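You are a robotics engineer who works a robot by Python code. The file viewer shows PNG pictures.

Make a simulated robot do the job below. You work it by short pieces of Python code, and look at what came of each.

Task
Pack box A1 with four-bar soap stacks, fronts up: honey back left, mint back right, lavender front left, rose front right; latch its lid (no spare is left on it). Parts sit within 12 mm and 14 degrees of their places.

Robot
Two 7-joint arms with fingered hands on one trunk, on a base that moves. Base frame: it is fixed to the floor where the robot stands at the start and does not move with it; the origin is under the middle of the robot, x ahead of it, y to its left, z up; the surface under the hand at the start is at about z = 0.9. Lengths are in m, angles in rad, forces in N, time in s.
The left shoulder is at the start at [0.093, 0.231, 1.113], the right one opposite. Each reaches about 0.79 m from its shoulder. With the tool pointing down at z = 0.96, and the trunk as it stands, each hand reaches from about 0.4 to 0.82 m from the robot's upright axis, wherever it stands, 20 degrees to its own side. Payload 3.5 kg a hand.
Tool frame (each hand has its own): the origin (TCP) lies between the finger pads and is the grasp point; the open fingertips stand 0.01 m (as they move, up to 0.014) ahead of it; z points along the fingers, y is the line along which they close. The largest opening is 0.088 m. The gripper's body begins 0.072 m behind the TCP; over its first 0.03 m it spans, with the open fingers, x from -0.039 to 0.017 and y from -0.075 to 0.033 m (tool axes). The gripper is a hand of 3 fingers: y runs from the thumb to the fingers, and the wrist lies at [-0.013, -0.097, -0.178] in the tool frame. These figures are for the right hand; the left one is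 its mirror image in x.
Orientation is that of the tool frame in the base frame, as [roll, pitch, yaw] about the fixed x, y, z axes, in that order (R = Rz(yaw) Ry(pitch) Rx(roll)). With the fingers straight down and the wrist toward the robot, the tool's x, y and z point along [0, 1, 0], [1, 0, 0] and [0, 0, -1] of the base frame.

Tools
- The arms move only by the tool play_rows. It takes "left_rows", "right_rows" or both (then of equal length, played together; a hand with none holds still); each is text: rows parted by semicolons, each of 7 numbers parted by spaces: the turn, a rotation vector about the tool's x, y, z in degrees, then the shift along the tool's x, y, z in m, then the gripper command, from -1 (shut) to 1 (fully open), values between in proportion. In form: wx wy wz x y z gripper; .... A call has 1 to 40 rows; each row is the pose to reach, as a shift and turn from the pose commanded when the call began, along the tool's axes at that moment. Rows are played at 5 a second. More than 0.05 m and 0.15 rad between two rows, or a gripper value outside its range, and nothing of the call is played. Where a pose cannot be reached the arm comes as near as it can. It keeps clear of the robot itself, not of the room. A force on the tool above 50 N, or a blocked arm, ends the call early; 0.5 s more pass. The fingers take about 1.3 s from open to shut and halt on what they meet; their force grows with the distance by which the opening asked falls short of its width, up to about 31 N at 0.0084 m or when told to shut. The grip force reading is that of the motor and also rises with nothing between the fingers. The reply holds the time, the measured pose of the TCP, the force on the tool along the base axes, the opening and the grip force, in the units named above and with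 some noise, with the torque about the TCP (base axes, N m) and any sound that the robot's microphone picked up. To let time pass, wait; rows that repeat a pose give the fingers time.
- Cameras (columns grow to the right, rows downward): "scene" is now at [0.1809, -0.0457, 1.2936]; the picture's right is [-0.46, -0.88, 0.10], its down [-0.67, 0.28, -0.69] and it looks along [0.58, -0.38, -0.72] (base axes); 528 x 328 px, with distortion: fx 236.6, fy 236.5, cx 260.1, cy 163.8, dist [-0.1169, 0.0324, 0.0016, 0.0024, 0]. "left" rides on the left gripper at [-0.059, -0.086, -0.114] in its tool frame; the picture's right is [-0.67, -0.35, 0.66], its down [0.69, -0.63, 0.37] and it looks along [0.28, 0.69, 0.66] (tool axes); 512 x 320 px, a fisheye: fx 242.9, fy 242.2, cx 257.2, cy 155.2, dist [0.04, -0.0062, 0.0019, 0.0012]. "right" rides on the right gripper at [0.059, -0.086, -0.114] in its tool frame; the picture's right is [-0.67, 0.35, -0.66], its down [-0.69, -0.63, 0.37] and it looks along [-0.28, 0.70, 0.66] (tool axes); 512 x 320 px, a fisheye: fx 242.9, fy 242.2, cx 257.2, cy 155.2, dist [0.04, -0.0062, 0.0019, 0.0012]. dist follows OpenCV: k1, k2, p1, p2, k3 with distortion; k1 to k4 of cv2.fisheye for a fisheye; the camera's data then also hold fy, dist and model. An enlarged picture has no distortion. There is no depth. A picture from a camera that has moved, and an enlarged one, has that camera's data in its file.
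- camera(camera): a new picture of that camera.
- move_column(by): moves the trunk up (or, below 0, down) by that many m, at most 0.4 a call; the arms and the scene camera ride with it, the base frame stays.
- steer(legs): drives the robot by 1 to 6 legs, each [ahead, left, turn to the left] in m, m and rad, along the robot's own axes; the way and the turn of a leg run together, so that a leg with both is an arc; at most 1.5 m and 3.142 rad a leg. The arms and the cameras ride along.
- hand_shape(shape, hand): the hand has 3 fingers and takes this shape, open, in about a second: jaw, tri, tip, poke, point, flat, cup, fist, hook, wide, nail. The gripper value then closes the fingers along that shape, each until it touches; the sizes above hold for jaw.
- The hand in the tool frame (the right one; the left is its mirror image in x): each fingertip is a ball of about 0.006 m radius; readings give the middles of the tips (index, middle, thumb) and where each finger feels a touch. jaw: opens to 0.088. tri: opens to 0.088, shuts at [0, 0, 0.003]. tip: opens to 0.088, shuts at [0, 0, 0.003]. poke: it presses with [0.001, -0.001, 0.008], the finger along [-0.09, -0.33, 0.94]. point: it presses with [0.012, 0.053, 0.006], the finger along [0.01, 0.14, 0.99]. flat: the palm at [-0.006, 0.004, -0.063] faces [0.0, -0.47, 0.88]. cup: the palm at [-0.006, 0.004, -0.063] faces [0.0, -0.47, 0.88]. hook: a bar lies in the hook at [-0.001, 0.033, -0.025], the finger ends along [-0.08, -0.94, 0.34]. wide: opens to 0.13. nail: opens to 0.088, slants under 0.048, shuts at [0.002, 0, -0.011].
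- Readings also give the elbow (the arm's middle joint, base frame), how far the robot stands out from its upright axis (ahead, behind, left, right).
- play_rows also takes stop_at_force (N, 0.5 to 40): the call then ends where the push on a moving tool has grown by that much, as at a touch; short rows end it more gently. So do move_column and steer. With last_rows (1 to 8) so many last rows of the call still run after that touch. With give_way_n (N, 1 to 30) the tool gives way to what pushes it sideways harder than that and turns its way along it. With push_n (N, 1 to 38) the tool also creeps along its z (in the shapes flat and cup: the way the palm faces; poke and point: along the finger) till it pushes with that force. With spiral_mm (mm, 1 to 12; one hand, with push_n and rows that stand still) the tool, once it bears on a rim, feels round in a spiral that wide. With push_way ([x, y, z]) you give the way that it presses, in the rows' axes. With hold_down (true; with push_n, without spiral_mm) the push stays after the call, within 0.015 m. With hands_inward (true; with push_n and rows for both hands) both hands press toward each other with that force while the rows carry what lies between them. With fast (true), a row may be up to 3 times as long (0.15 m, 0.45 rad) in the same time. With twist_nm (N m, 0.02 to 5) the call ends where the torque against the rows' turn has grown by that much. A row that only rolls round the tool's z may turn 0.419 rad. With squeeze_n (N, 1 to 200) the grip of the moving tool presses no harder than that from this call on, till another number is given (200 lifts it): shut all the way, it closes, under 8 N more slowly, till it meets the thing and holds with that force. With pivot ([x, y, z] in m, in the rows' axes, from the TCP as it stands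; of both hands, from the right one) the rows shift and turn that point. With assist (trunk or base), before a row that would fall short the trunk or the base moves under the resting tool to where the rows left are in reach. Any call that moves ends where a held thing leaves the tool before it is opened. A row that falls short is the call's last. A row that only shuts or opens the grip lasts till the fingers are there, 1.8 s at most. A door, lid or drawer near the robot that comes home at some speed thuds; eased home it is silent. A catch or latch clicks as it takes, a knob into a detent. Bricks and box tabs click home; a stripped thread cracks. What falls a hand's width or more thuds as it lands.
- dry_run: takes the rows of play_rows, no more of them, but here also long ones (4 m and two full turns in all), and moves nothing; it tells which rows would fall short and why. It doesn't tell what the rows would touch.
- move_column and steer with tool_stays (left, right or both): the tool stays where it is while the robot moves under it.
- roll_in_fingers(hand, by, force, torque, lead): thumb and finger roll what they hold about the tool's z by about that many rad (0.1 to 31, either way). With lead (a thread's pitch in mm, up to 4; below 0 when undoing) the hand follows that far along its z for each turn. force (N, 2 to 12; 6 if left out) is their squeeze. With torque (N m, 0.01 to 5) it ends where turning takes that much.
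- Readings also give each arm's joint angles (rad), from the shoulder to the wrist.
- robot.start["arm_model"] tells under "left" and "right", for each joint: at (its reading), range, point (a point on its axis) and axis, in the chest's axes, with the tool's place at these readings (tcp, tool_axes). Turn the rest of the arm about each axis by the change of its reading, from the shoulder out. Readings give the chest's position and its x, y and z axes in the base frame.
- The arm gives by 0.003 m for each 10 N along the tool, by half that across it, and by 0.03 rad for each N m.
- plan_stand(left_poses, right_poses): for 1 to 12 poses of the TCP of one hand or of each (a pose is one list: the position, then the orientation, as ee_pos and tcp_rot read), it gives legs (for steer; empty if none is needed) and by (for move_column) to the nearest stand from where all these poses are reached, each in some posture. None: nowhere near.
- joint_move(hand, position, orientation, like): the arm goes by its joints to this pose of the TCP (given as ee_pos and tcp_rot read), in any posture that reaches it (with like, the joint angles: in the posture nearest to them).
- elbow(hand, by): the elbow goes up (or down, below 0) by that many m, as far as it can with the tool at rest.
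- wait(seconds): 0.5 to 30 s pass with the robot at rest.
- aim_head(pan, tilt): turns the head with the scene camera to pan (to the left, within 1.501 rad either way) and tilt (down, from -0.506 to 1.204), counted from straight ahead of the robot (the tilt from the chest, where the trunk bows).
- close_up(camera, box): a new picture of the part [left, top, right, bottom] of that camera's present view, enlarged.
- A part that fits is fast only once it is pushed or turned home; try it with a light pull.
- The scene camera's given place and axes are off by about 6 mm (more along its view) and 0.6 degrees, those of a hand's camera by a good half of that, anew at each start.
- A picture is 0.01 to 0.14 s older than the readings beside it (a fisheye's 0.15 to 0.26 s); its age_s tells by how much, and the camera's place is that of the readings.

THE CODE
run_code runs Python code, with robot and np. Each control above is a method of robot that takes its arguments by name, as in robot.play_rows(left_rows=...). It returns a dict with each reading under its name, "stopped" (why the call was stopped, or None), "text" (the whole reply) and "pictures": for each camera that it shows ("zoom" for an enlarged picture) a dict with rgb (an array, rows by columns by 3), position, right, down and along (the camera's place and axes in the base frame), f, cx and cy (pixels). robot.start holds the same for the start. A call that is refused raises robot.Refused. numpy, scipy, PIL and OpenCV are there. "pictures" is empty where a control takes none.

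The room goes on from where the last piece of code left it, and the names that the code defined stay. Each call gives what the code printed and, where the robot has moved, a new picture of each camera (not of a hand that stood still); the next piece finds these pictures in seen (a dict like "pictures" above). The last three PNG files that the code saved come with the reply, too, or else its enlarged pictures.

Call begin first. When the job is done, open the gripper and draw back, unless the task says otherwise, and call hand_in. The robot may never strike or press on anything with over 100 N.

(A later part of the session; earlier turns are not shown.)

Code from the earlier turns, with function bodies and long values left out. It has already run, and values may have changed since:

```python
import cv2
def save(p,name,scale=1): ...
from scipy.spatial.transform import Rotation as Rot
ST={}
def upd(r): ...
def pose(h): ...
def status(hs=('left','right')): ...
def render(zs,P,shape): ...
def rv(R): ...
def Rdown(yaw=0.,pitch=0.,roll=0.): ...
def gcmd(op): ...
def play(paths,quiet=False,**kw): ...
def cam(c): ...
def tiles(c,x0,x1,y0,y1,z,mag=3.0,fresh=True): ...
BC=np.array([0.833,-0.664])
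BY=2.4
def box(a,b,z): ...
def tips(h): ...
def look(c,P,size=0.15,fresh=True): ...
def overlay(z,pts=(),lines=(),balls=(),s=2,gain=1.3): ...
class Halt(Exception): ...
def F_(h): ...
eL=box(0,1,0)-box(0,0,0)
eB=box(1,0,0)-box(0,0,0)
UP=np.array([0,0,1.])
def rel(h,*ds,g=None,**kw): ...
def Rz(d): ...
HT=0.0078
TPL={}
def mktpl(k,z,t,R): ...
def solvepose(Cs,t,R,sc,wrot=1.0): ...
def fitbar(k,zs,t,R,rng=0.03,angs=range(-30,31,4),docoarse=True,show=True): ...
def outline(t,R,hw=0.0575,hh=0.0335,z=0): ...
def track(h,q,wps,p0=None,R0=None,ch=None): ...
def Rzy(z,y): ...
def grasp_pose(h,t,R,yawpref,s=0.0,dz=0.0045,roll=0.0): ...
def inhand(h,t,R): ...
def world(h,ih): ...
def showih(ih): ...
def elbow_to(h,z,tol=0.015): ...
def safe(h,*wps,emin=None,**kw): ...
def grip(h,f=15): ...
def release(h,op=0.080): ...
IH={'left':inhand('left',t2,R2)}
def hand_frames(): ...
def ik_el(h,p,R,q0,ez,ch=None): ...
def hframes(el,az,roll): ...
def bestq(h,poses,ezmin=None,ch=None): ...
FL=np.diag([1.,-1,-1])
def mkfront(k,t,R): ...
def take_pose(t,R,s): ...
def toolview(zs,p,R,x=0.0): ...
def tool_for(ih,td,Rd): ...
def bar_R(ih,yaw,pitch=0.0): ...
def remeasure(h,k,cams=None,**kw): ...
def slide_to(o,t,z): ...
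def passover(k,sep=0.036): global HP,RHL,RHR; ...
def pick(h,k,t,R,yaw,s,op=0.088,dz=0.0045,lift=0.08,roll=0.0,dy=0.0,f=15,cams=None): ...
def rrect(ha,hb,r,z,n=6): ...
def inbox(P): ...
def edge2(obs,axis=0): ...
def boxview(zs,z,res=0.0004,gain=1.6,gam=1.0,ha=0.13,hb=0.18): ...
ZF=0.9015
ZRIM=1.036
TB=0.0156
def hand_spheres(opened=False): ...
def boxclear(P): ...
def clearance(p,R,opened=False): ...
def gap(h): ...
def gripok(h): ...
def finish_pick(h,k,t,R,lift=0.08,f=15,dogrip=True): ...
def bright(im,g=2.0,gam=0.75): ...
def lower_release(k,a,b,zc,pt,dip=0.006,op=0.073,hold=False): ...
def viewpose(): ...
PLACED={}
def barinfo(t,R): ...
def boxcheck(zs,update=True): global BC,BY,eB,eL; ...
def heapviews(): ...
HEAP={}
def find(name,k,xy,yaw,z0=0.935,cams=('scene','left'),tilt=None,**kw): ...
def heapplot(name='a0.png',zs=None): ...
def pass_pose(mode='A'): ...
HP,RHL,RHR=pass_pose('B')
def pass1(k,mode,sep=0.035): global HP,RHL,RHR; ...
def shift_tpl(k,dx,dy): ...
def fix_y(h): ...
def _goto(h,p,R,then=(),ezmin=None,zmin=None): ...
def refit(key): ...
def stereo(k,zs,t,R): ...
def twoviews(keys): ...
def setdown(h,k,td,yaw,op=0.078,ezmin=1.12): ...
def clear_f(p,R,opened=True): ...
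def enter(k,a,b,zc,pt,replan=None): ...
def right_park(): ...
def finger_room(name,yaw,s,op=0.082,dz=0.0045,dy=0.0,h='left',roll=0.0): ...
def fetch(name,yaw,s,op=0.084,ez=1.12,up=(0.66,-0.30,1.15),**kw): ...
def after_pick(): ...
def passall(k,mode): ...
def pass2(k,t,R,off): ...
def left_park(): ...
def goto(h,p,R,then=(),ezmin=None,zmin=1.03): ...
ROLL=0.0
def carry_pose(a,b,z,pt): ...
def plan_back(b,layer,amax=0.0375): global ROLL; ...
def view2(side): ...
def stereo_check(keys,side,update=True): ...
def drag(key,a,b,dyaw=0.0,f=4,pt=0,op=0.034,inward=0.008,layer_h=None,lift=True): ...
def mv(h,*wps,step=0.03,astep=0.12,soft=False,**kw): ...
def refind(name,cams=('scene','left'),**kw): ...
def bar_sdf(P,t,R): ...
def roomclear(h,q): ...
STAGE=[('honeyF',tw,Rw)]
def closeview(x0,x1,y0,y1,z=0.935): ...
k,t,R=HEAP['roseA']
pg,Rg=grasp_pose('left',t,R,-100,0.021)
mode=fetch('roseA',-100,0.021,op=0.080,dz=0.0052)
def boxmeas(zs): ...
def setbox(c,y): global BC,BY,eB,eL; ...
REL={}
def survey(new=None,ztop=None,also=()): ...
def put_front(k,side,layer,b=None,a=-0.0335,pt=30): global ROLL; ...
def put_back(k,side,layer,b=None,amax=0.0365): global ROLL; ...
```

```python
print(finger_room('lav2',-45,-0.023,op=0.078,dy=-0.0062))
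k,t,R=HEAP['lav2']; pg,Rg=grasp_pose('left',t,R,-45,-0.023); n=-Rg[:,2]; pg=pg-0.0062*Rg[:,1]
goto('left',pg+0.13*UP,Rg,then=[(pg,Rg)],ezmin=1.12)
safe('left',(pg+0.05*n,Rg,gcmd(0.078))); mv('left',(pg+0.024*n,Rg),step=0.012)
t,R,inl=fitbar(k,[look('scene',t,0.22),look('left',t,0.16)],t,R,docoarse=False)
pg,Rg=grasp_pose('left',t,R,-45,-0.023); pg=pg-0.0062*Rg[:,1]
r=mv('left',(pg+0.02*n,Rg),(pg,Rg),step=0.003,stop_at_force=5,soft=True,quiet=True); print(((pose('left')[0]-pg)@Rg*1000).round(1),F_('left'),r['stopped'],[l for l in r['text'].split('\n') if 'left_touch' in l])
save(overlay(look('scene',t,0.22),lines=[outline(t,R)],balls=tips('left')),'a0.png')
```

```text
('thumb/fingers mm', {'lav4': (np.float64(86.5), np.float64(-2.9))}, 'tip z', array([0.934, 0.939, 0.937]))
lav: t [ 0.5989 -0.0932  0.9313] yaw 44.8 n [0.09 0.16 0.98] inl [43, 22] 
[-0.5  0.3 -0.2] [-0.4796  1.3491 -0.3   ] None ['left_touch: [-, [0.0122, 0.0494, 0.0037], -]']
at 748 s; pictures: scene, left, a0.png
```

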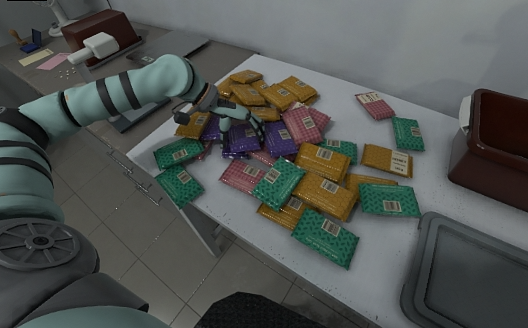

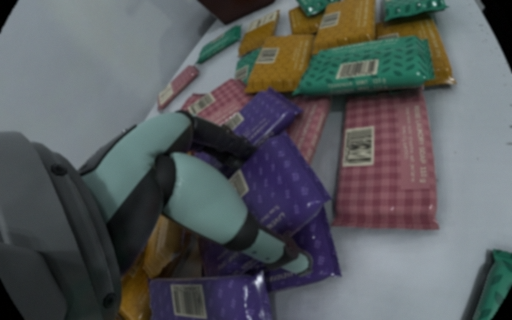

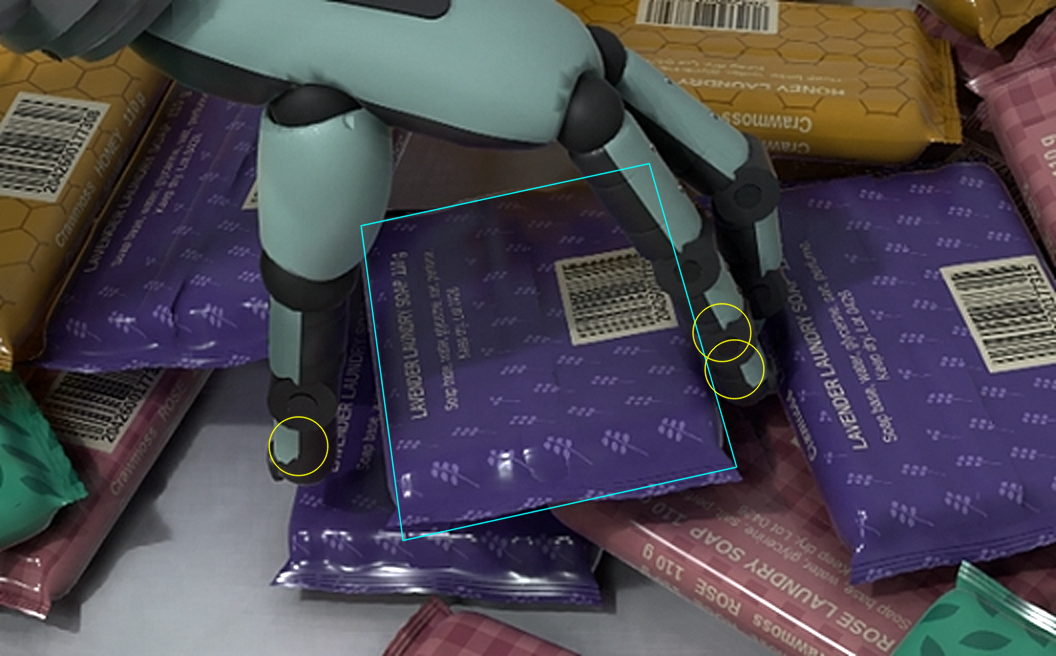

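```python
p,Rt=pose('left'); play({'left':[(p+0.002*Rt[:,1],Rt,gcmd(0.074)),(p+0.004*Rt[:,1],Rt,gcmd(0.070))]})
finish_pick('left',k,t,R); HEAP.pop('lav2'); mode=after_pick(); print(mode)
passall('lav',mode); left_park(); upd(robot.aim_head(pan=-0.3,tilt=0.6))
put_front('lavF','L',2,b=0.060)
```

```text
grip 0.075 15.1 [[-0.0053, 0.0391, 0.0056], [0.0091, 0.0404, 0.0042], [0.0001, -0.0375, 0.0037]] [-0.2  0.6  0.6]
   inliers [3, 4]   in hand: t(mm) [24.3  2.5  4.1] u [ 1.    -0.001 -0.003] v [-0.001 -1.    -0.004] n [-0.003  0.004 -1.   ]
A
  front/back inliers [45] [0] differ mm [ 0.1  0.6 -2.4] [ -4.8 -25.4   2.1]
   in hand: t(mm) [24.2  3.1  6.5] u [0.904 0.014 0.427] v [ 0.052 -0.996 -0.077] n [ 0.424  0.092 -0.901]
Traceback (most recent call last):
  File "code100", line 4, in <module>
    passall('lav',mode); left_park(); upd(robot.aim_head(pan=-0.3,tilt=0.6))
    ~~~~~~~^^^^^^^^^^^^
  File "code84", line 14, in passall
    PS=pass1(k,mode); pass2(k,*PS)
                      ~~~~~^^^^^^^
  File "code86", line 4, in pass2
    if np.linalg.norm(rv(Rt.T@RHR))>0.3 or abs(s)>0.03: raise Halt(f'bar askew {s}')
                                                        ^^^^^^^^^^^^^^^^^^^^^^^^^^^^
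Halt: bar askew -0.01028902783037031
at 759 s; pictures: scene, right, left, 1113_zoom.png, 1119_zoom.png, 1121_zoom.png
```

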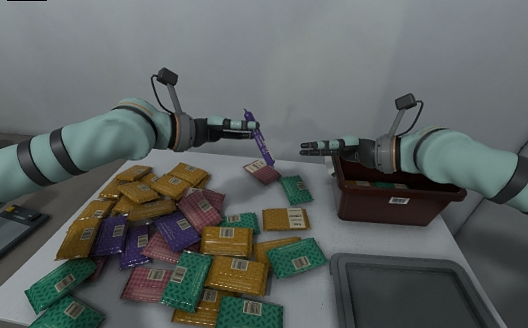

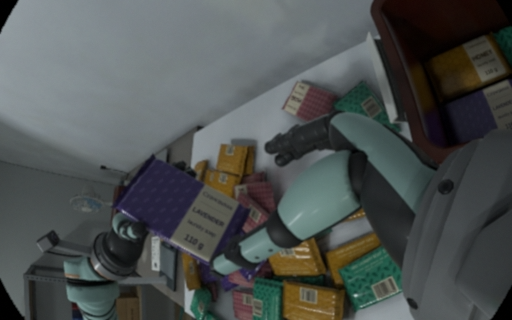

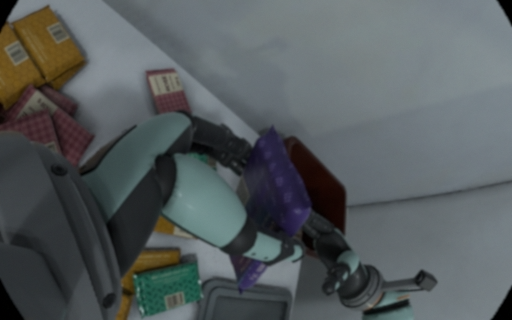

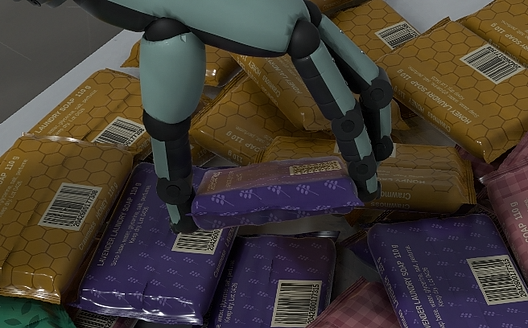

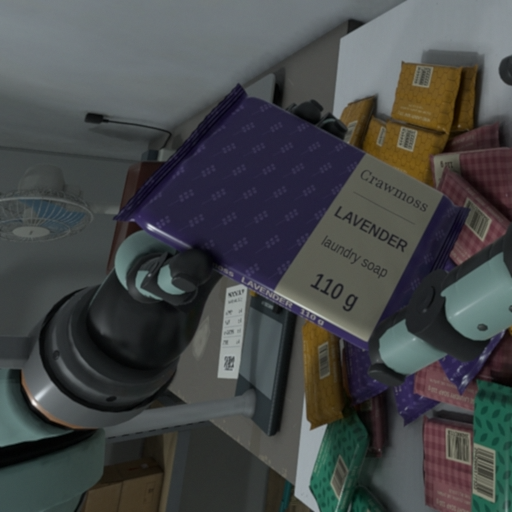

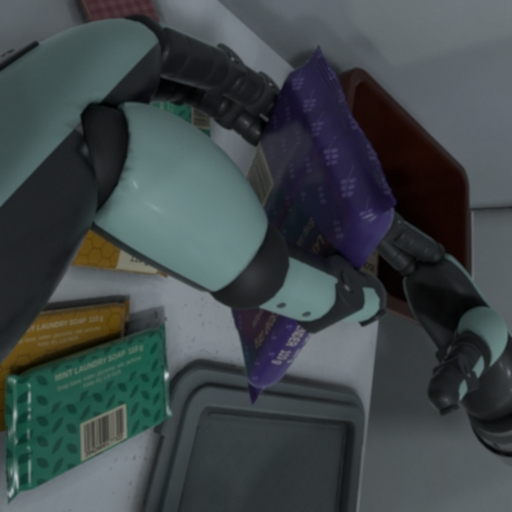

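```python
def square_up(k,t,R,off):
    pt,Rt=take_pose(t,R,0); d=rv(RHR@Rt.T)
    if np.linalg.norm(d)<0.15: return t,R,off
    p,RL_=pose('left'); dR=Rot.from_rotvec(d*0.7).as_matrix(); print('  squaring up by',np.degrees(d).round(0))
    mv('left',(p,dR@RL_),astep=0.06)
    t,R=world('left',IH['left']); t1,R1,inl=fitbar(k+'F',[look('right',t,0.17)],t,R@FL,docoarse=False)
    if inl[0]<25: raise Halt('unsure pose')
    t,R=t1,R1@FL; IH['left']=inhand('left',t,R); showih(IH['left']); return t,R,off
def passall(k,mode):
    upd(robot.aim_head(pan=0.0,tilt=0.5))
    PS=square_up(k,*pass1(k,mode)); pass2(k,*PS)
t,R=world('left',IH['left']); PS=square_up('lav',t,R,-0.036); status()
save(overlay(look('scene',PS[0],0.25),lines=[outline(*PS[:2])],balls=tips('left')),'a0.png')
```

```text
squaring up by [ 23.   6. -11.]
lavF: t [ 0.6984 -0.3414  1.1488] yaw -155.2 n [ 0.22 -0.96  0.14] inl [45] 
   in hand: t(mm) [22.   2.   7.4] u [0.894 0.017 0.448] v [ 0.058 -0.995 -0.077] n [ 0.445  0.094 -0.891]
left p [ 0.7101 -0.3393  1.1689] x [-0.61  0.21 -0.76] y [ 0.79  0.19 -0.58] z [ 0.03 -0.96 -0.28] F [-0.8  0.5 -1. ] op 0.0701 gf 14.7 elb [0.424 0.02  1.206] q [ 1.61  1.03 -1.06  1.72  1.98 -0.95  2.18]
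right p [ 0.7065 -0.4424  1.1412] x [0.56 0.09 0.82] y [ 0.81  0.13 -0.57] z [-0.16  0.99 -0.  ] F [-0.2  1.3 -0.1] op 0.0878 gf 0.0 elb [ 0.484 -0.869  1.168] q [ 1.24  1.34 -0.93  1.97  1.98 -0.5   1.96]
base [ 0.167  -0.4276  0.1605] chest [ 0.1812 -0.4259  1.1513] out [0.602, 0.265, 0.467, 0.551] trunk [-0.231, 0.224] t 760.6 stopped None
at 761 s; pictures: scene, left, a0.png
```

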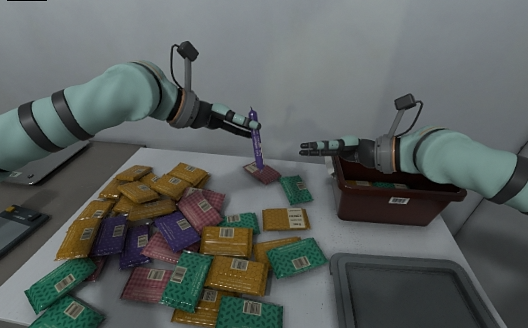

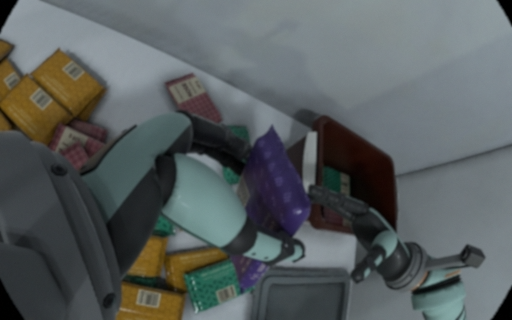

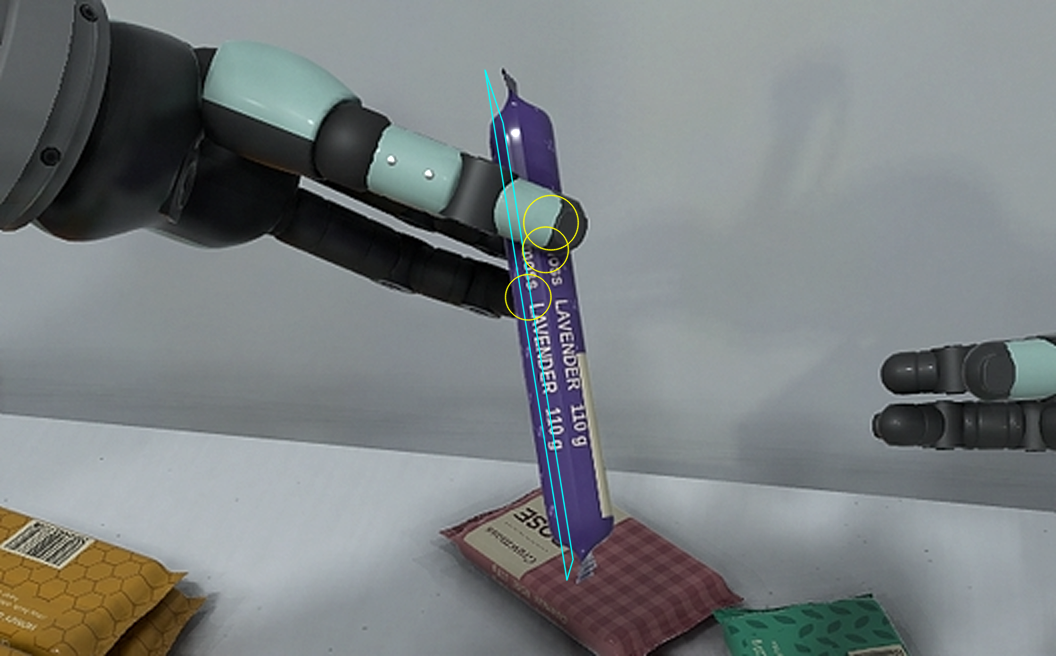

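```python
def scale_tpl(k,s): TPL[k]=cv2.warpAffine(TPL[k],cv2.getRotationMatrix2D((115,75),0,s),TPL[k].shape[1::-1],flags=cv2.INTER_CUBIC,borderMode=cv2.BORDER_REPLICATE)
for k_,s in(('lavF',0.983),('roseF',0.984),('honeyF',0.988),('mintF',0.997)): scale_tpl(k_,s)
t,R,off=PS; t1,R1,inl=fitbar('lavF',[look('right',t,0.17)],t,R@FL,docoarse=False); print((t1-t)@RHR*1000)
t,R=t1,R1@FL; save(overlay(look('scene',t,0.25),lines=[outline(t,R)],balls=tips('left')),'a1.png',0.6)
pass2('lav',t,R,-0.038); left_park(); upd(robot.aim_head(pan=-0.3,tilt=0.6))
put_front('lavF','L',2,b=0.060)
```

```text
lavF: t [ 0.6983 -0.3448  1.1504] yaw -155.5 n [ 0.22 -0.97  0.14] inl [46] 
[ 0.8887 -1.4958 -3.3825]
  grip 0.0645 14.9 [[0.0047, 0.0358, 0.0034], [-0.009, 0.0356, 0.0027], [0.0, -0.0403, 0.0035]] [ 0.  -0.3 -0.7]
   inliers [28]   in hand: t(mm) [14.6 -3.4  1.6] u [-1.    -0.01   0.018] v [-0.009  1.     0.029] n [-0.019  0.028 -0.999]
  (via raised pose)
   inliers [32, 24]   in hand: t(mm) [14.  -2.3  1.9] u [-0.998  0.007 -0.063] v [0.005 1.    0.028] n [ 0.063  0.027 -0.998]
  min clear {'thumb': 12, 'fing': 43, 'palm': 51, 'cam': 50, 'wrist': 73, 'flange': 44}
  down: bar at [-0.0327  0.0585  0.0055] stopped [ 1.  -0.4 -0.5] {'thumb': 7, 'fing': 47, 'palm': 55, 'cam': 56, 'wrist': 77, 'flange': 47} 
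   box shift mm/deg [ 0.9 -0.  -0. ]
   ('FL', 2) a -39.5 b 57.4 h 26.7 yaw 0.3 tilt 0.7 print up [48] | at nominal height a -39.4 b 58.1
at 791 s; pictures: scene, right, left, a1.png, a0.png
```

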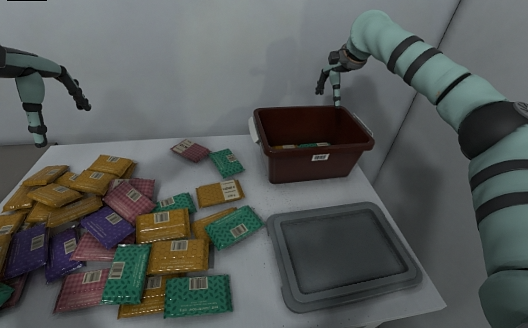

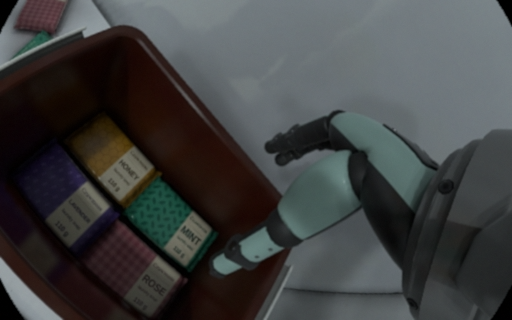

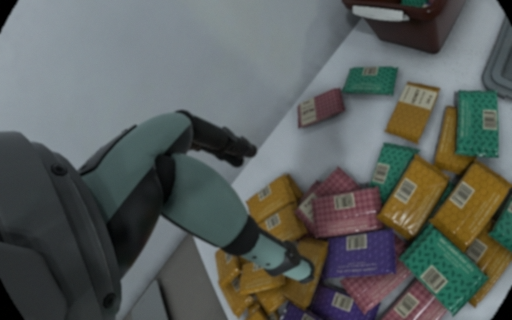

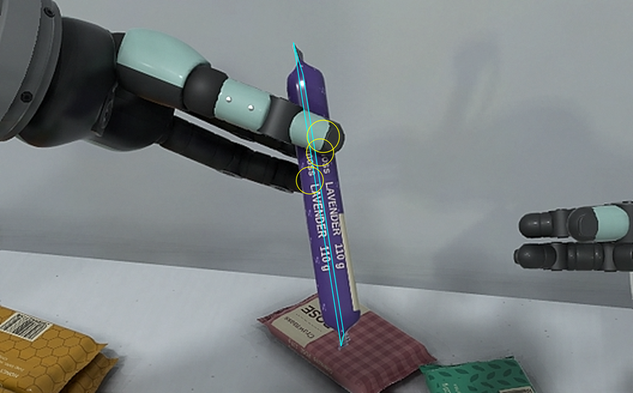

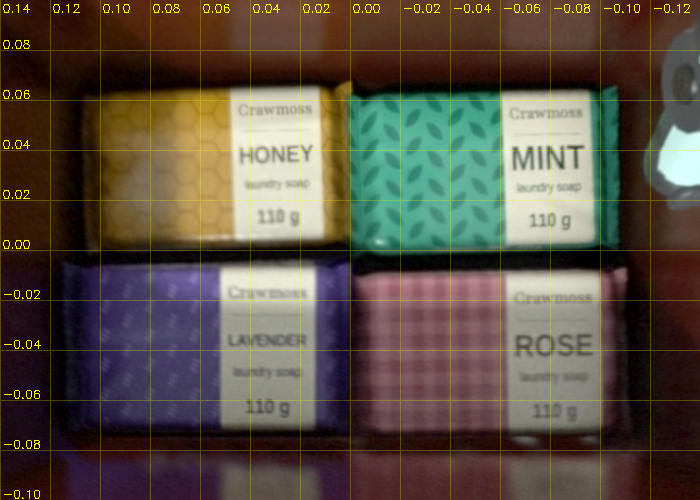

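```python
def pass2(k,t,R,off):
    pt,Rt=take_pose(t,R,0); s=(pose('left')[0]-t)@Rt[:,0]+off; pt=pt+s*Rt[:,0]+0.001*Rt[:,1]
    if np.linalg.norm(rv(Rt.T@RHR))>0.3 or abs(s)>0.03: raise Halt(f'bar askew {s}')
    mv('right',(pt-0.03*Rt[:,2],Rt,1.0)); mv('right',(pt,Rt),step=0.005,stop_at_force=4)
    grip('right')
    if not gripok('right'): raise Halt('odd grip')
    release('left',0.088); mv('left',(pose('left')[0]-0.07*pose('left')[1][:,2],),step=0.02)
    IH['right']=inhand('right',t,R@FL); remeasure('right',k+'F')
    if not gripok('right'): raise Halt('lost grip')
def fetch_right(k,t,R,yaw,s,op=0.080,ez=1.11):
    pg,Rg=grasp_pose('right',t,R,yaw,s); hov=pg+0.17*UP
    goto('right',hov,Rg,then=[(pg,Rg)],ezmin=ez)
    pick('right',k,t,R,yaw,s,op=op,lift=0.06); p,R_=pose('right'); mv('right',([p[0],p[1],1.11],))
right_park(); upd(robot.aim_head(pan=-0.15,tilt=0.65))
k,t,R=STAGE[0]; t,R,_=fitbar(k,[look('scene',t,0.22),look('left',t,0.18)],t,R,rng=0.01,angs=range(-4,5,4))
fetch_right(k,t,R,10,-0.007); STAGE.pop()
put_back('honeyF','L',2)
```

```text
honeyF: t [ 0.732  -0.4116  0.9087] yaw -79.9 n [-0.    0.01  1.  ] inl [5, 51] [0.88, 0.84]
honeyF: t [ 0.7313 -0.4115  0.9079] yaw -79.6 n [-0. -0.  1.] inl [35, 38] 
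  at grasp, off (tool mm) [-0.5  0.5  0.2] [-0.6 -0.5 -0.4]  
  grip 0.0666 14.8 [[0.0047, 0.0373, 0.0035], [-0.0094, 0.0387, 0.0039], [-0.0008, -0.0389, 0.0028]] [ 0.7 -0.4  0.5]
   inliers [34, 29]   in hand: t(mm) [ 6.3 -1.7  3. ] u [-1.    -0.004 -0.022] v [-0.004  1.     0.001] n [ 0.022  0.001 -1.   ]
   inliers [33, 32]   in hand: t(mm) [ 8.3 -1.2  4.4] u [-0.999 -0.005 -0.032] v [-0.005  1.    -0.002] n [ 0.032 -0.002 -1.   ]
  back plan [  0.0299   0.9477 -10.    ] roll 0
  min clear {'thumb': 63, 'fing': 3, 'palm': 37, 'cam': 7, 'wrist': 24, 'flange': 16}
  down: bar at [0.0302 0.0586 0.0009] stopped [-0.6  0.4 -0.1] {'thumb': 59, 'fing': 1, 'palm': 36, 'cam': 9, 'wrist': 25, 'flange': 17} 
   box shift mm/deg [ 0.1  0.1 -0.1]
   ('BL', 2) a 32.6 b 51.6 h 27.5 yaw -1.7 tilt 1.5 print up [44] | at nominal height a 34.0 b 52.1
   ('FL', 2) a -39.6 b 57.5 h 26.7 yaw 0.3 tilt 0.6 print up [46] | at nominal height a -39.4 b 58.1
at 819 s; pictures: scene, right, a0.png
```

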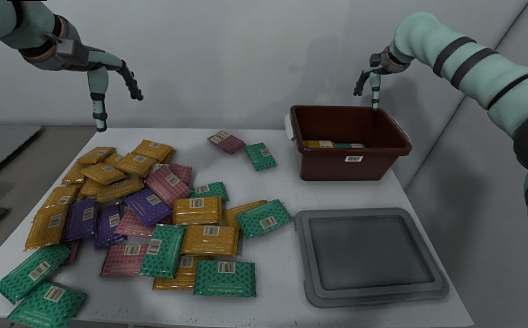

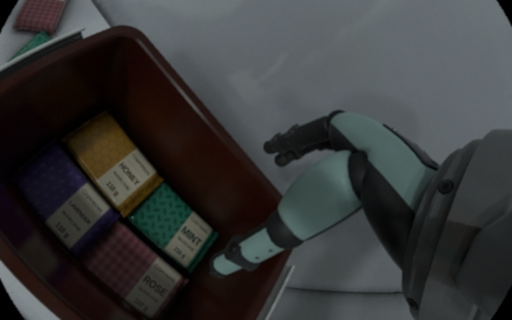

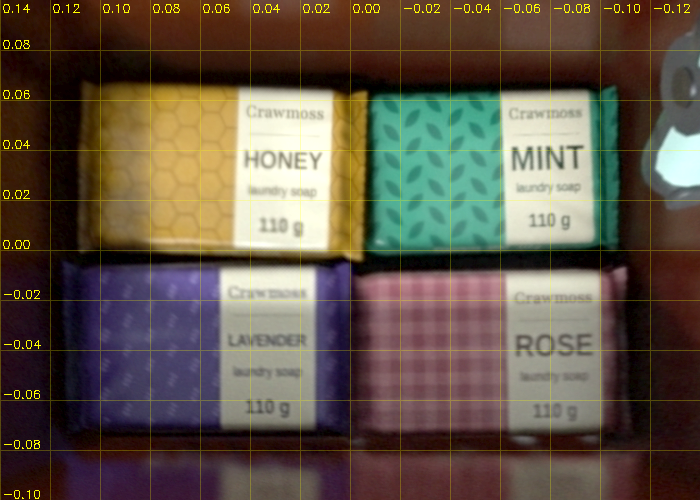

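```python
def nudge_end(key,db,da=0.0,aoff=0.0,pt=10,side=None):
    """push a bar along the box's length by its end, with the side of a fingertip"""
    k,t,R=PLACED[key]; x=inbox(t); sg=np.sign(db); Rt=Rdown(BY,pt); g=gcmd(0.010)
    mv('right',(box(x[0]*0.7,x[1]-sg*0.075,1.085),Rt,g))
    f=np.array(ST['right_fingertips']); i=0 if sg>0 else 1; z=ZF+(key[1]-0.5)*TB+0.003
    def tp(a,b,z): return box(a,b,z)-Rt@f[i]
    b0=x[1]-sg*(0.0578+0.006); a0=x[0]+aoff
    print('  clear',clearance(tp(a0,b0-sg*0.005,z),Rt))
    mv('right',(tp(a0,b0-sg*0.006,z+0.02),Rt),step=0.02)
    r=mv('right',(tp(a0,b0-sg*0.006,z),Rt),step=0.003,stop_at_force=2.5,soft=True,quiet=True); print('  down',inbox(tips('right')[i]).round(4),bool(r['stopped']))
    if r['stopped']: rel('right',0.001*UP)
    z=tips('right')[i][2]
    r=mv('right',(tp(a0,b0,z),Rt),(tp(a0+da,b0+db,z),Rt),step=0.002,stop_at_force=3.5,soft=True,quiet=True); print('  pushed to',inbox(tips('right')[i]).round(4),bool(r['stopped']),F_('right').round(1))
    rel('right',-sg*0.004*eL,-sg*0.004*eL+0.015*UP,-sg*0.004*eL+0.04*UP)
nudge_end(('BL',2),0.0068,da=0.003,aoff=-0.002)
survey(ztop=ZF+2*TB,also=[('BL',2),('FL',2),('FR',2),('BR',1)]);
```

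```text
clear {'thumb': 64, 'fing': -4, 'palm': 16, 'cam': 39, 'wrist': 51, 'flange': 49}
  down [ 0.0367 -0.0185  0.9282] True
  pushed to [ 0.0391 -0.0051  0.9266] False [0.1 0.  1.9]
   box shift mm/deg [-1.  -1.6  0. ]
   ('BL', 2) a 33.9 b 59.2 h 27.0 yaw 0.6 tilt 1.1 print up [43] | at nominal height a 35.1 b 59.8
   ('FL', 2) a -39.2 b 57.9 h 26.2 yaw 0.3 tilt 1.0 print up [43] | at nominal height a -39.0 b 58.5
   ('FR', 2) a -41.1 b -55.3 h 27.3 yaw 1.8 tilt 1.3 print up [45] | at nominal height a -40.8 b -56.1
   ('BR', 1) a 36.7 b -57.5 h 11.1 yaw 2.5 tilt 0.8 print up [51] | at nominal height a 37.6 b -58.3
at 836 s; pictures: scene, a0.png
```

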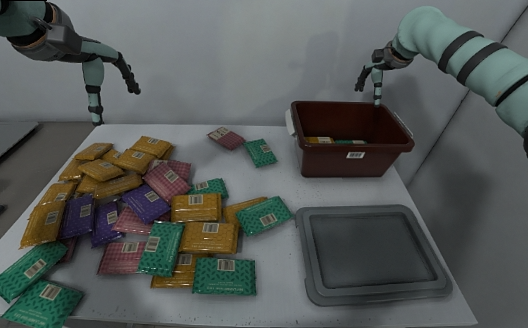

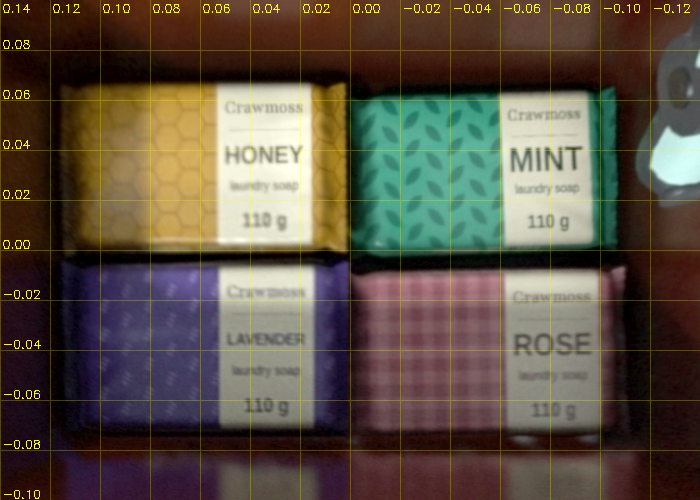

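```python
right_park()
goto('left',[0.63,-0.22,1.17],Rdown(-15))
upd(robot.aim_head(pan=0.25,tilt=0.85)); cam('scene'); cam('left')
find('honeyD','honey',(0.63,-0.275),92); find('honeyE','honey',(0.56,-0.32),90); find('honeyF_','honey',(0.49,-0.29),92,z0=0.915); find('lav5','lav',(0.585,-0.09),35,z0=0.918); find('roseE','rose',(0.59,-0.17),85,z0=0.918)
for n in('mintD','lav4','lav3','roseB','honeyC'): refind(n,docoarse=True,rng=0.012,angs=range(-8,9,4))
HS=tiles('scene',0.40,0.96,-0.50,0.16,0.93,mag=2.8)[1]; heapplot()
for s in(-0.024,-0.019):
    r_=finger_room('mintD',-92,s,op=0.078); print(s,{k:tuple(float(x) for x in v) for k,v in r_[1].items()},r_[3])
for s in(0.019,):
    k,t,R=HEAP['mintB']; pg,Rg=grasp_pose('left',t,R,0,s); print(bestq('left',[(pg+0.15*UP,Rg),(pg,Rg)],1.10))
```

```text
honeyD honey: t [ 0.6356 -0.2853  0.9178] yaw 96.7 n [-0.38 -0.04  0.92] inl [28, 44] [0.53, 0.49]
honeyE honey: t [ 0.5594 -0.3284  0.9226] yaw 88.8 n [0.01 0.   1.  ] inl [48, 48] [0.63, 0.44]
honeyF_ honey: t [ 0.495  -0.2819  0.9056] yaw 93.3 n [0.02 0.01 1.  ] inl [6, 12] [0.26, 0.27]
lav5 lav: t [ 0.5974 -0.0719  0.9044] yaw 28.4 n [-0.01 -0.    1.  ] inl [34, 23] [0.38, 0.36]
roseE rose: t [ 0.5989 -0.1659  0.9135] yaw 87.8 n [ 0.09 -0.13  0.99] inl [22, 11] [0.19, 0.2]
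mintD mint: t [ 0.5338 -0.2355  0.9246] yaw 177.6 n [ 0.   -0.1   0.99] inl [51, 54] [0.84, 0.89]
lav4 lav: t [ 0.6416 -0.1625  0.927 ] yaw 49.1 n [ 0.14 -0.12  0.98] inl [43, 47] [0.82, 0.77]
lav3 lav: t [ 0.604  -0.009   0.9206] yaw 22.3 n [-0. -0.  1.] inl [52, 0] [0.35, 0.06]
roseB rose: t [ 0.703  -0.1971  0.9295] yaw 50.7 n [-0.23 -0.02  0.97] inl [54, 49] [0.74, 0.67]
honeyC honey: t [ 0.694  -0.0746  0.9301] yaw 128.4 n [ 0.21 -0.01  0.98] inl [0, 0] [0.25, 0.17]
-0.024 {'honeyE': (75.1, 2.9), 'honeyF_': (34.6, 2.0)} [0.931 0.922 0.922]
-0.019 {'honeyE': (74.1, -2.1), 'honeyF_': (34.3, 2.1)} [0.931 0.922 0.922]
(0.12474159162872134, array([ 1.9419,  0.6541, -1.23  ,  2.3696,  2.2311, -2.342 ,  2.7629]), array([ 0.4711, -0.1002,  1.2798]))
at 859 s; pictures: scene, right, left, a0.png
```

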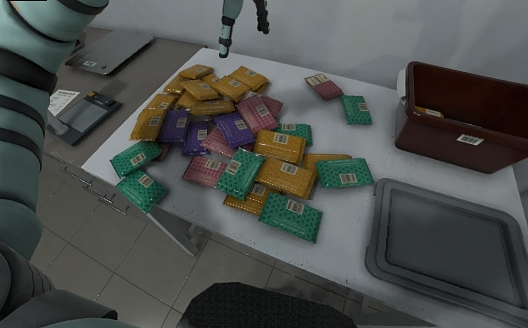

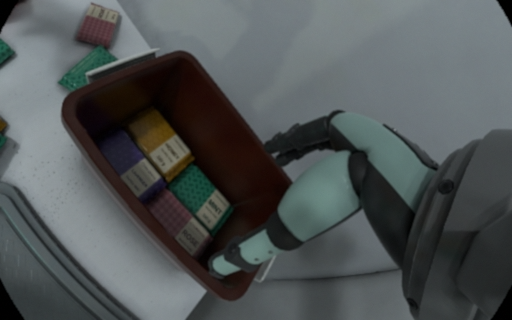

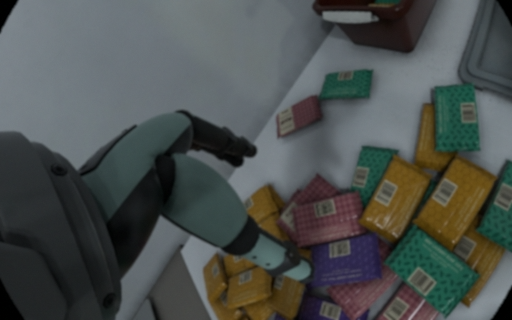

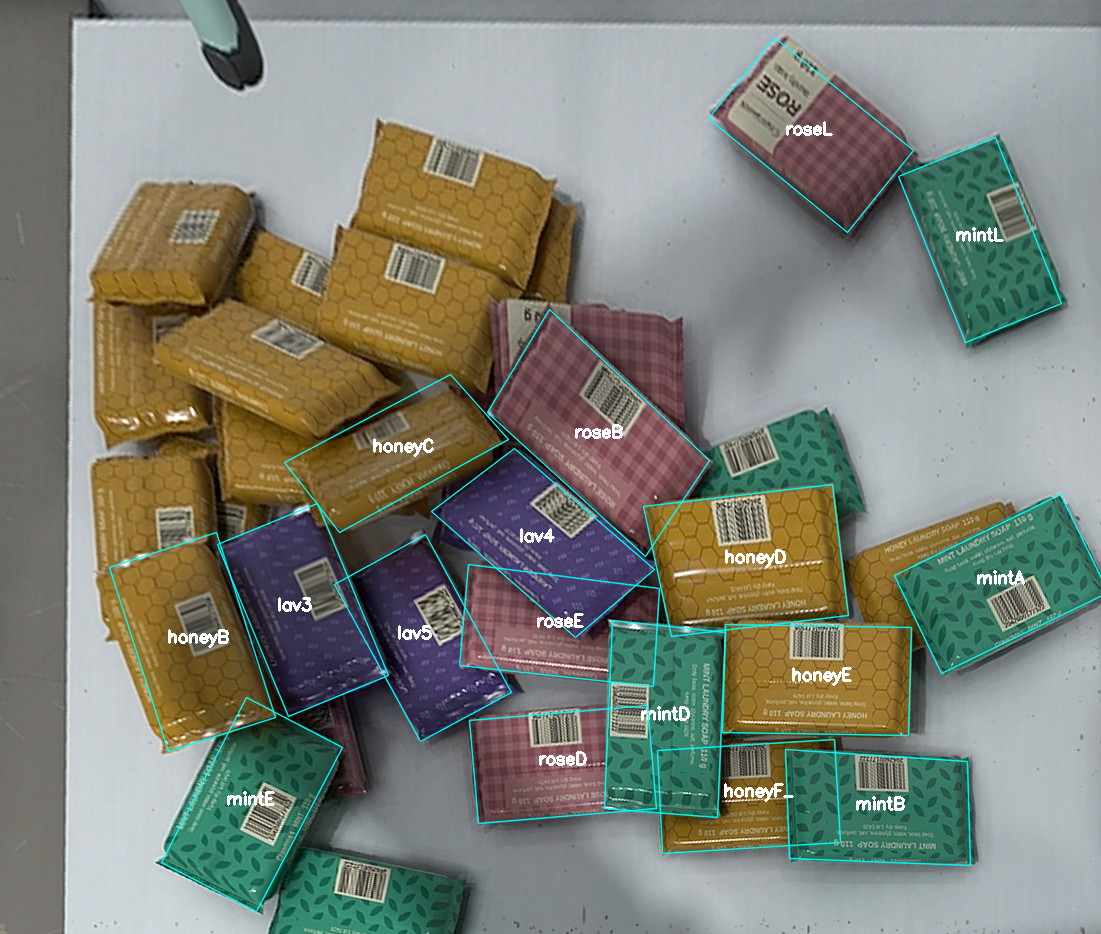

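```python
mode=fetch('mintD',-92,-0.0225,op=0.079,f=22); print(mode)
mv('left',([0.62,-0.27,1.16],Rdown(-80)))
passall('mint',mode); left_park(); upd(robot.aim_head(pan=-0.3,tilt=0.6))
put_back('mintF','R',2)
```

```text
mint: t [ 0.5341 -0.2357  0.9241] yaw 177.6 n [-0.   -0.1   0.99] inl [24, 27] 
  at grasp, off (tool mm) [ 2.   1.5 -2.6] [ 0.3 -0.3  0.5] stopped 
  grip 0.0648 22.2 [[-0.0056, 0.0363, 0.0027], [0.0097, 0.036, 0.0034], [-0.0009, -0.04, 0.003]] [-0.4  0.7  0.9]
   inliers [22, 21]   in hand: t(mm) [21.3  1.1  6. ] u [-0.999 -0.003 -0.05 ] v [-0.003  1.    -0.012] n [ 0.05  -0.012 -0.999]
B
  (joint move refused, using rows)
  front/back inliers [35] [19] differ mm [-1.3  0.7  1.1] [-1.1 -1.2 -2.1]
   in hand: t(mm) [19.1 -1.4  5.4] u [-0.998  0.022 -0.061] v [ 0.023  1.    -0.016] n [ 0.06  -0.017 -0.998]
  grip 0.062 15.0 [[0.0052, 0.0387, 0.0035], [-0.0089, 0.0397, 0.0028], [0.0001, -0.0373, 0.0014]] [-1.1  0.5  0.4]
   inliers [25]   in hand: t(mm) [-15.6   2.3   5.1] u [-0.999  0.011 -0.032] v [ 0.011  1.    -0.003] n [ 0.032 -0.003 -0.999]
  (split joint move) [ 2.1  1.  -1.9  1.6 -2.1 -0.8  1.3] [ 1.5  1.4 -1.1  1.6  1.8 -1.5  1.1]
   inliers [28, 17]   in hand: t(mm) [-14.7   1.6   4.8] u [-1.     0.018  0.009] v [ 0.018  1.    -0.009] n [-0.01  -0.009 -1.   ]
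  back plan [  0.0327   0.9473 -10.    ] roll 0
  min clear {'thumb': 64, 'fing': 3, 'palm': 36, 'cam': 7, 'wrist': 25, 'flange': 17}
  down: bar at [ 0.0338 -0.0589 -0.0016] free [-0.5  0.3 -0.8] {'thumb': 60, 'fing': 0, 'palm': 34, 'cam': 7, 'wrist': 24, 'flange': 18} 
   box shift mm/deg [0.4 0.4 0. ]
   ('BR', 2) a 35.2 b -55.9 h 28.2 yaw -0.2 tilt 0.4 print up [51] | at nominal height a 36.7 b -57.1
   ('FR', 2) a -40.7 b -55.9 h 27.6 yaw 1.8 tilt 1.2 print up [45] | at nominal height a -40.5 b -56.8
at 926 s; pictures: scene, right, left, a0.png
```

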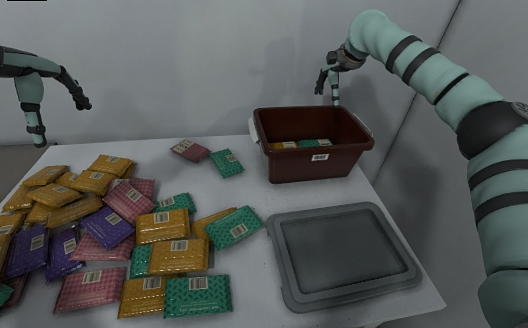

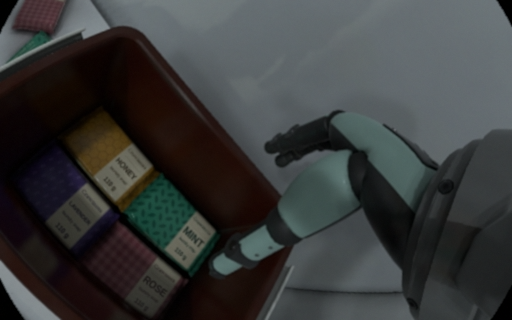

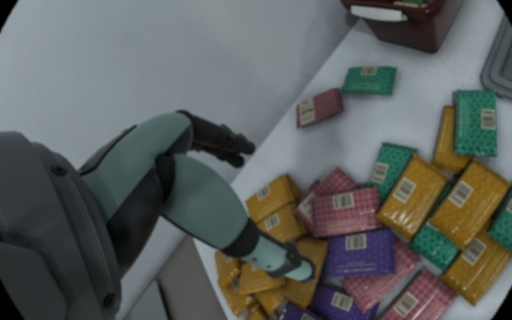

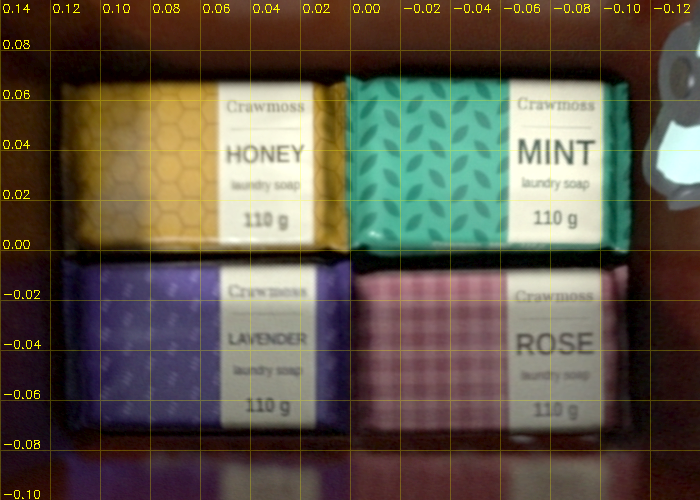

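```python
right_park()
goto('left',[0.62,-0.12,1.15],Rdown(-15))
upd(robot.aim_head(pan=0.45,tilt=0.85)); cam('scene'); cam('left')
for n in('roseD','roseE','lav5','lav4','lav3','honeyF_','honeyE'): refind(n,docoarse=True,rng=0.012,angs=range(-8,9,4))
closeview(0.44,0.76,-0.32,0.10,z=0.92)
def scan_room(name,yaw,ss=(-0.024,-0.018,0.018,0.024),dys=(-0.005,0,0.005),op=0.078):
    for s in ss:
        for dy in dys:
            r_=finger_room(name,yaw,s,op=op,dy=dy); print(name,s,dy,{k:tuple(float(x) for x in v) for k,v in r_[1].items()})
scan_room('roseD',5,dys=(-0.005,)); scan_room('lav4',-41,dys=(-0.005,)); scan_room('lav3',-68,ss=(-0.02,0.0,0.02),dys=(0.005,))
```

```text
roseD rose: t [ 0.5166 -0.1631  0.9056] yaw 94.7 n [0. 0. 1.] inl [47, 39] [0.86, 0.74]
roseE rose: t [ 0.6001 -0.1661  0.9135] yaw 88.0 n [ 0.13 -0.11  0.99] inl [23, 22] [0.24, 0.29]
lav5 lav: t [ 0.5982 -0.0724  0.9044] yaw 28.5 n [-0. -0.  1.] inl [35, 38] [0.36, 0.44]
lav4 lav: t [ 0.6425 -0.1624  0.9255] yaw 48.6 n [ 0.11 -0.1   0.99] inl [47, 52] [0.81, 0.82]
lav3 lav: t [ 0.6045 -0.0091  0.9207] yaw 22.3 n [-0.01 -0.    1.  ] inl [52, 47] [0.67, 0.61]
honeyF_ honey: t [ 0.4963 -0.2818  0.9046] yaw 93.4 n [ 0. -0.  1.] inl [21, 21] [0.54, 0.17]
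honeyE honey: t [ 0.5606 -0.3289  0.9218] yaw 89.2 n [0. 0. 1.] inl [48, 54] [0.74, 0.49]
roseD -0.024 -0.005 {'roseE': (90.0, -3.2)}
roseD -0.018 -0.005 {'roseE': (90.8, -2.6)}
roseD 0.018 -0.005 {'lav5': (89.1, 3.2), 'roseE': (95.3, 1.7)}
roseD 0.024 -0.005 {'lav5': (86.7, 0.8), 'roseE': (96.0, 2.4)}
lav4 -0.024 -0.005 {'roseB': (79.3, -10.1), 'roseE': (3.1, 17.0)}
lav4 -0.018 -0.005 {'roseB': (79.0, -10.2), 'roseE': (3.2, 20.3)}
lav4 0.018 -0.005 {'roseB': (77.1, -12.4), 'roseE': (5.2, 41.7)}
lav4 0.024 -0.005 {'roseB': (76.9, -13.4)}
lav3 -0.02 0.005 {'honeyB': (-14.0, 69.6), 'lav5': (56.0, 3.4)}
lav3 0.0 0.005 {'honeyB': (-14.1, 68.0), 'honeyC': (83.4, 0.4), 'lav5': (53.9, 3.4)}
lav3 0.02 0.005 {'honeyB': (-14.1, 66.3), 'honeyC': (76.9, -7.2), 'lav5': (51.9, 3.4)}
at 946 s; pictures: scene, right, left, a0.png
```

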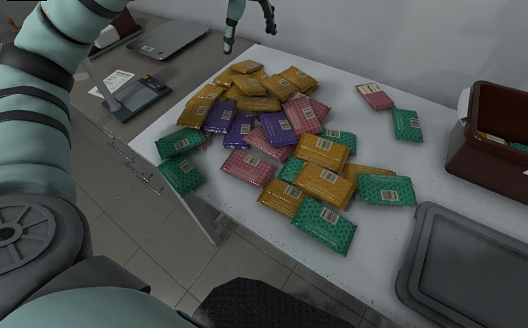

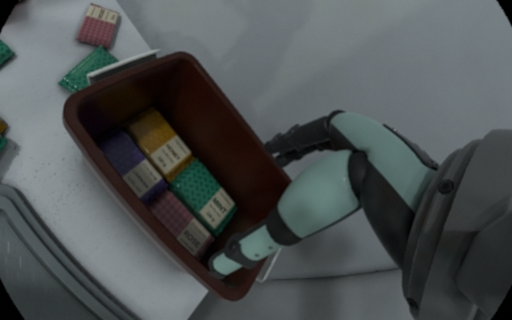

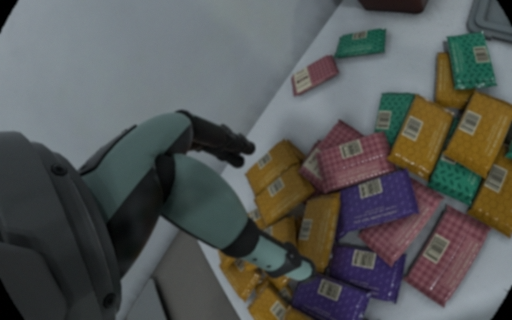

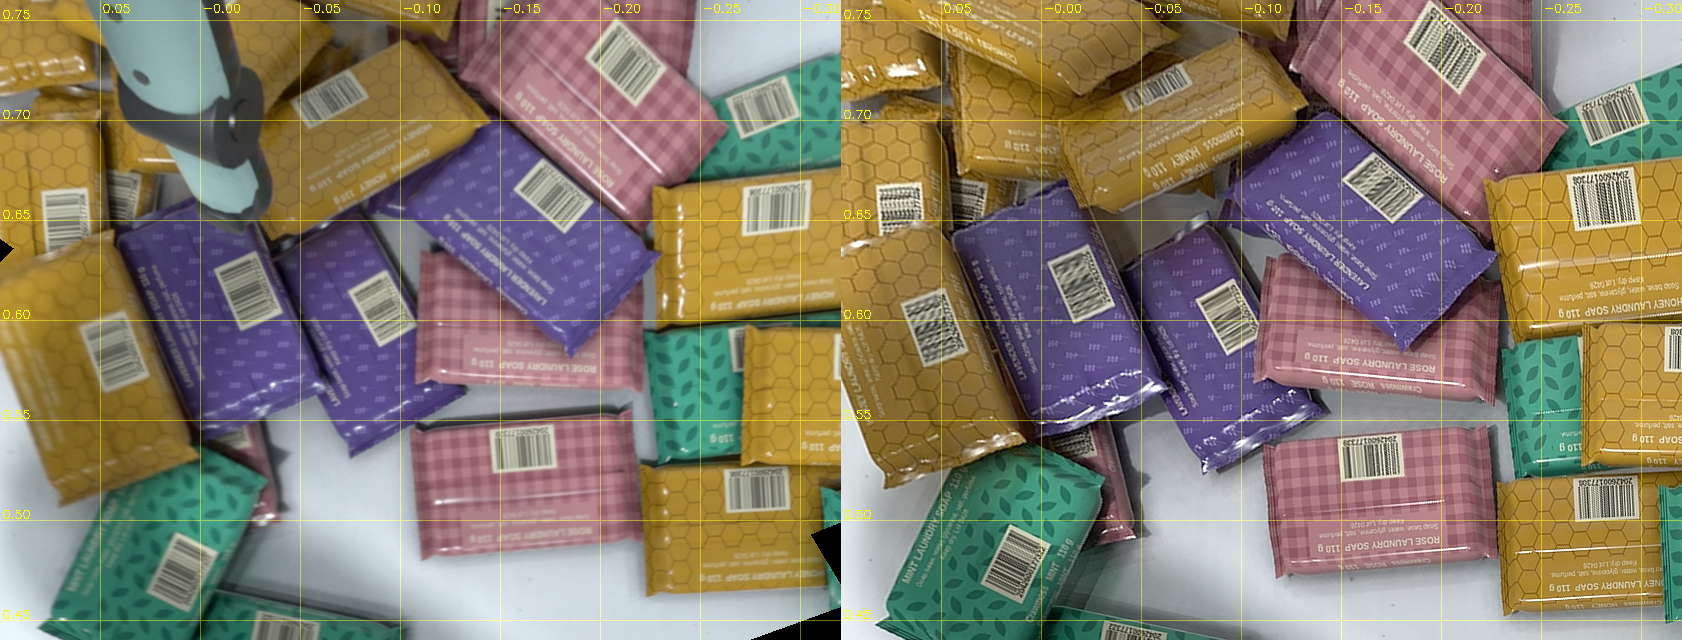

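```python
import inspect
status()
cam('scene');cam('left')
```

```text
left p [ 0.6201 -0.1209  1.1515] x [ 0.26  0.97 -0.  ] y [ 0.97 -0.26 -0.  ] z [-0. -0. -1.] F [ 0.8 -0.2 -0.1] op 0.0812 gf 0.1 elb [0.336 0.081 1.187] q [ 1.26  1.28 -0.5   1.94  2.04 -1.82  1.08]
right p [ 0.7595 -0.6969  1.1498] x [-0.17  0.99 -0.  ] y [0.99 0.17 0.  ] z [ 0. -0. -1.] F [0.1 0.4 0.5] op 0.0862 gf 0.0 elb [ 0.44  -0.89   1.249] q [ 1.51  1.55 -0.98  1.72  1.95 -1.53  1.02]
base [ 0.167  -0.4275  0.1605] chest [ 0.1772 -0.4258  1.1609] out [0.607, 0.265, 0.551, 0.566] trunk [-0.236, 0.219] t 933.6 stopped None
at 948 s; pictures: none, as the robot has not moved
```

```python
zs=refind('roseD')
save(np.array(seen['scene']['rgb']),'a0.png') if False else None
```

```text
roseD rose: t [ 0.5166 -0.1631  0.9057] yaw 94.7 n [0. 0. 1.] inl [47, 39]
at 950 s; pictures: 1358_zoom.png, 1359_zoom.png
```

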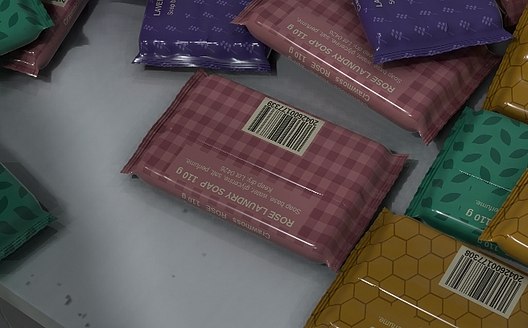

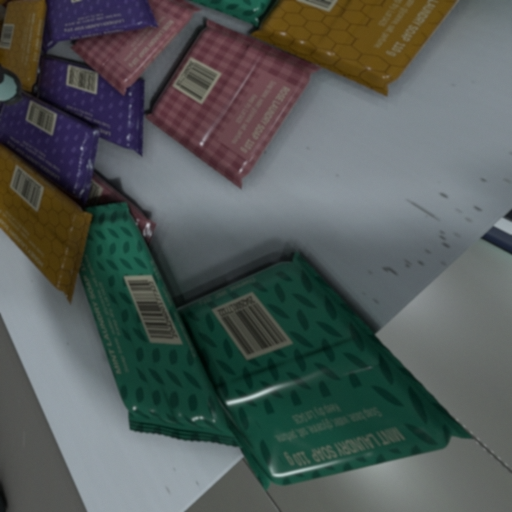

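```python
print(finger_room('roseD',5,0.018,op=0.078,dy=-0.005))
mode=fetch('roseD',5,0.018,op=0.078,dy=-0.005); print(mode)
```

```text
('thumb/fingers mm', {'lav5': (np.float64(89.2), np.float64(3.2)), 'roseE': (np.float64(95.3), np.float64(1.7))}, 'tip z', array([0.907, 0.907, 0.907]))
Traceback (most recent call last):
  File "code84", line 5, in fetch
    goto('left',hov,Rg,then=[(pg,Rg)],ezmin=ez)
    ~~~~^^^^^^^^^^^^^^^^^^^^^^^^^^^^^^^^^^^^^^^
  File "code87", line 4, in goto
    try: return goto0(h,p,R,then,ezmin,zmin)
                ~~~~~^^^^^^^^^^^^^^^^^^^^^^^
  File "code70", line 5, in goto
    try: return _goto(h,p,R,then,ezmin,zmin)
                ~~~~~^^^^^^^^^^^^^^^^^^^^^^^
  File "code76", line 4, in _goto
    if m<0.03: raise Halt(f'no posture for {h}: {m} {q}')
               ^^^^^^^^^^^^^^^^^^^^^^^^^^^^^^^^^^^^^^^^^^
Halt: no posture for left: 0.016004936123939828 [ 1.185   1.5283 -0.6627  2.4973  1.8353 -1.7385  1.7673]
at 950 s; pictures: none, as the robot has not moved
```

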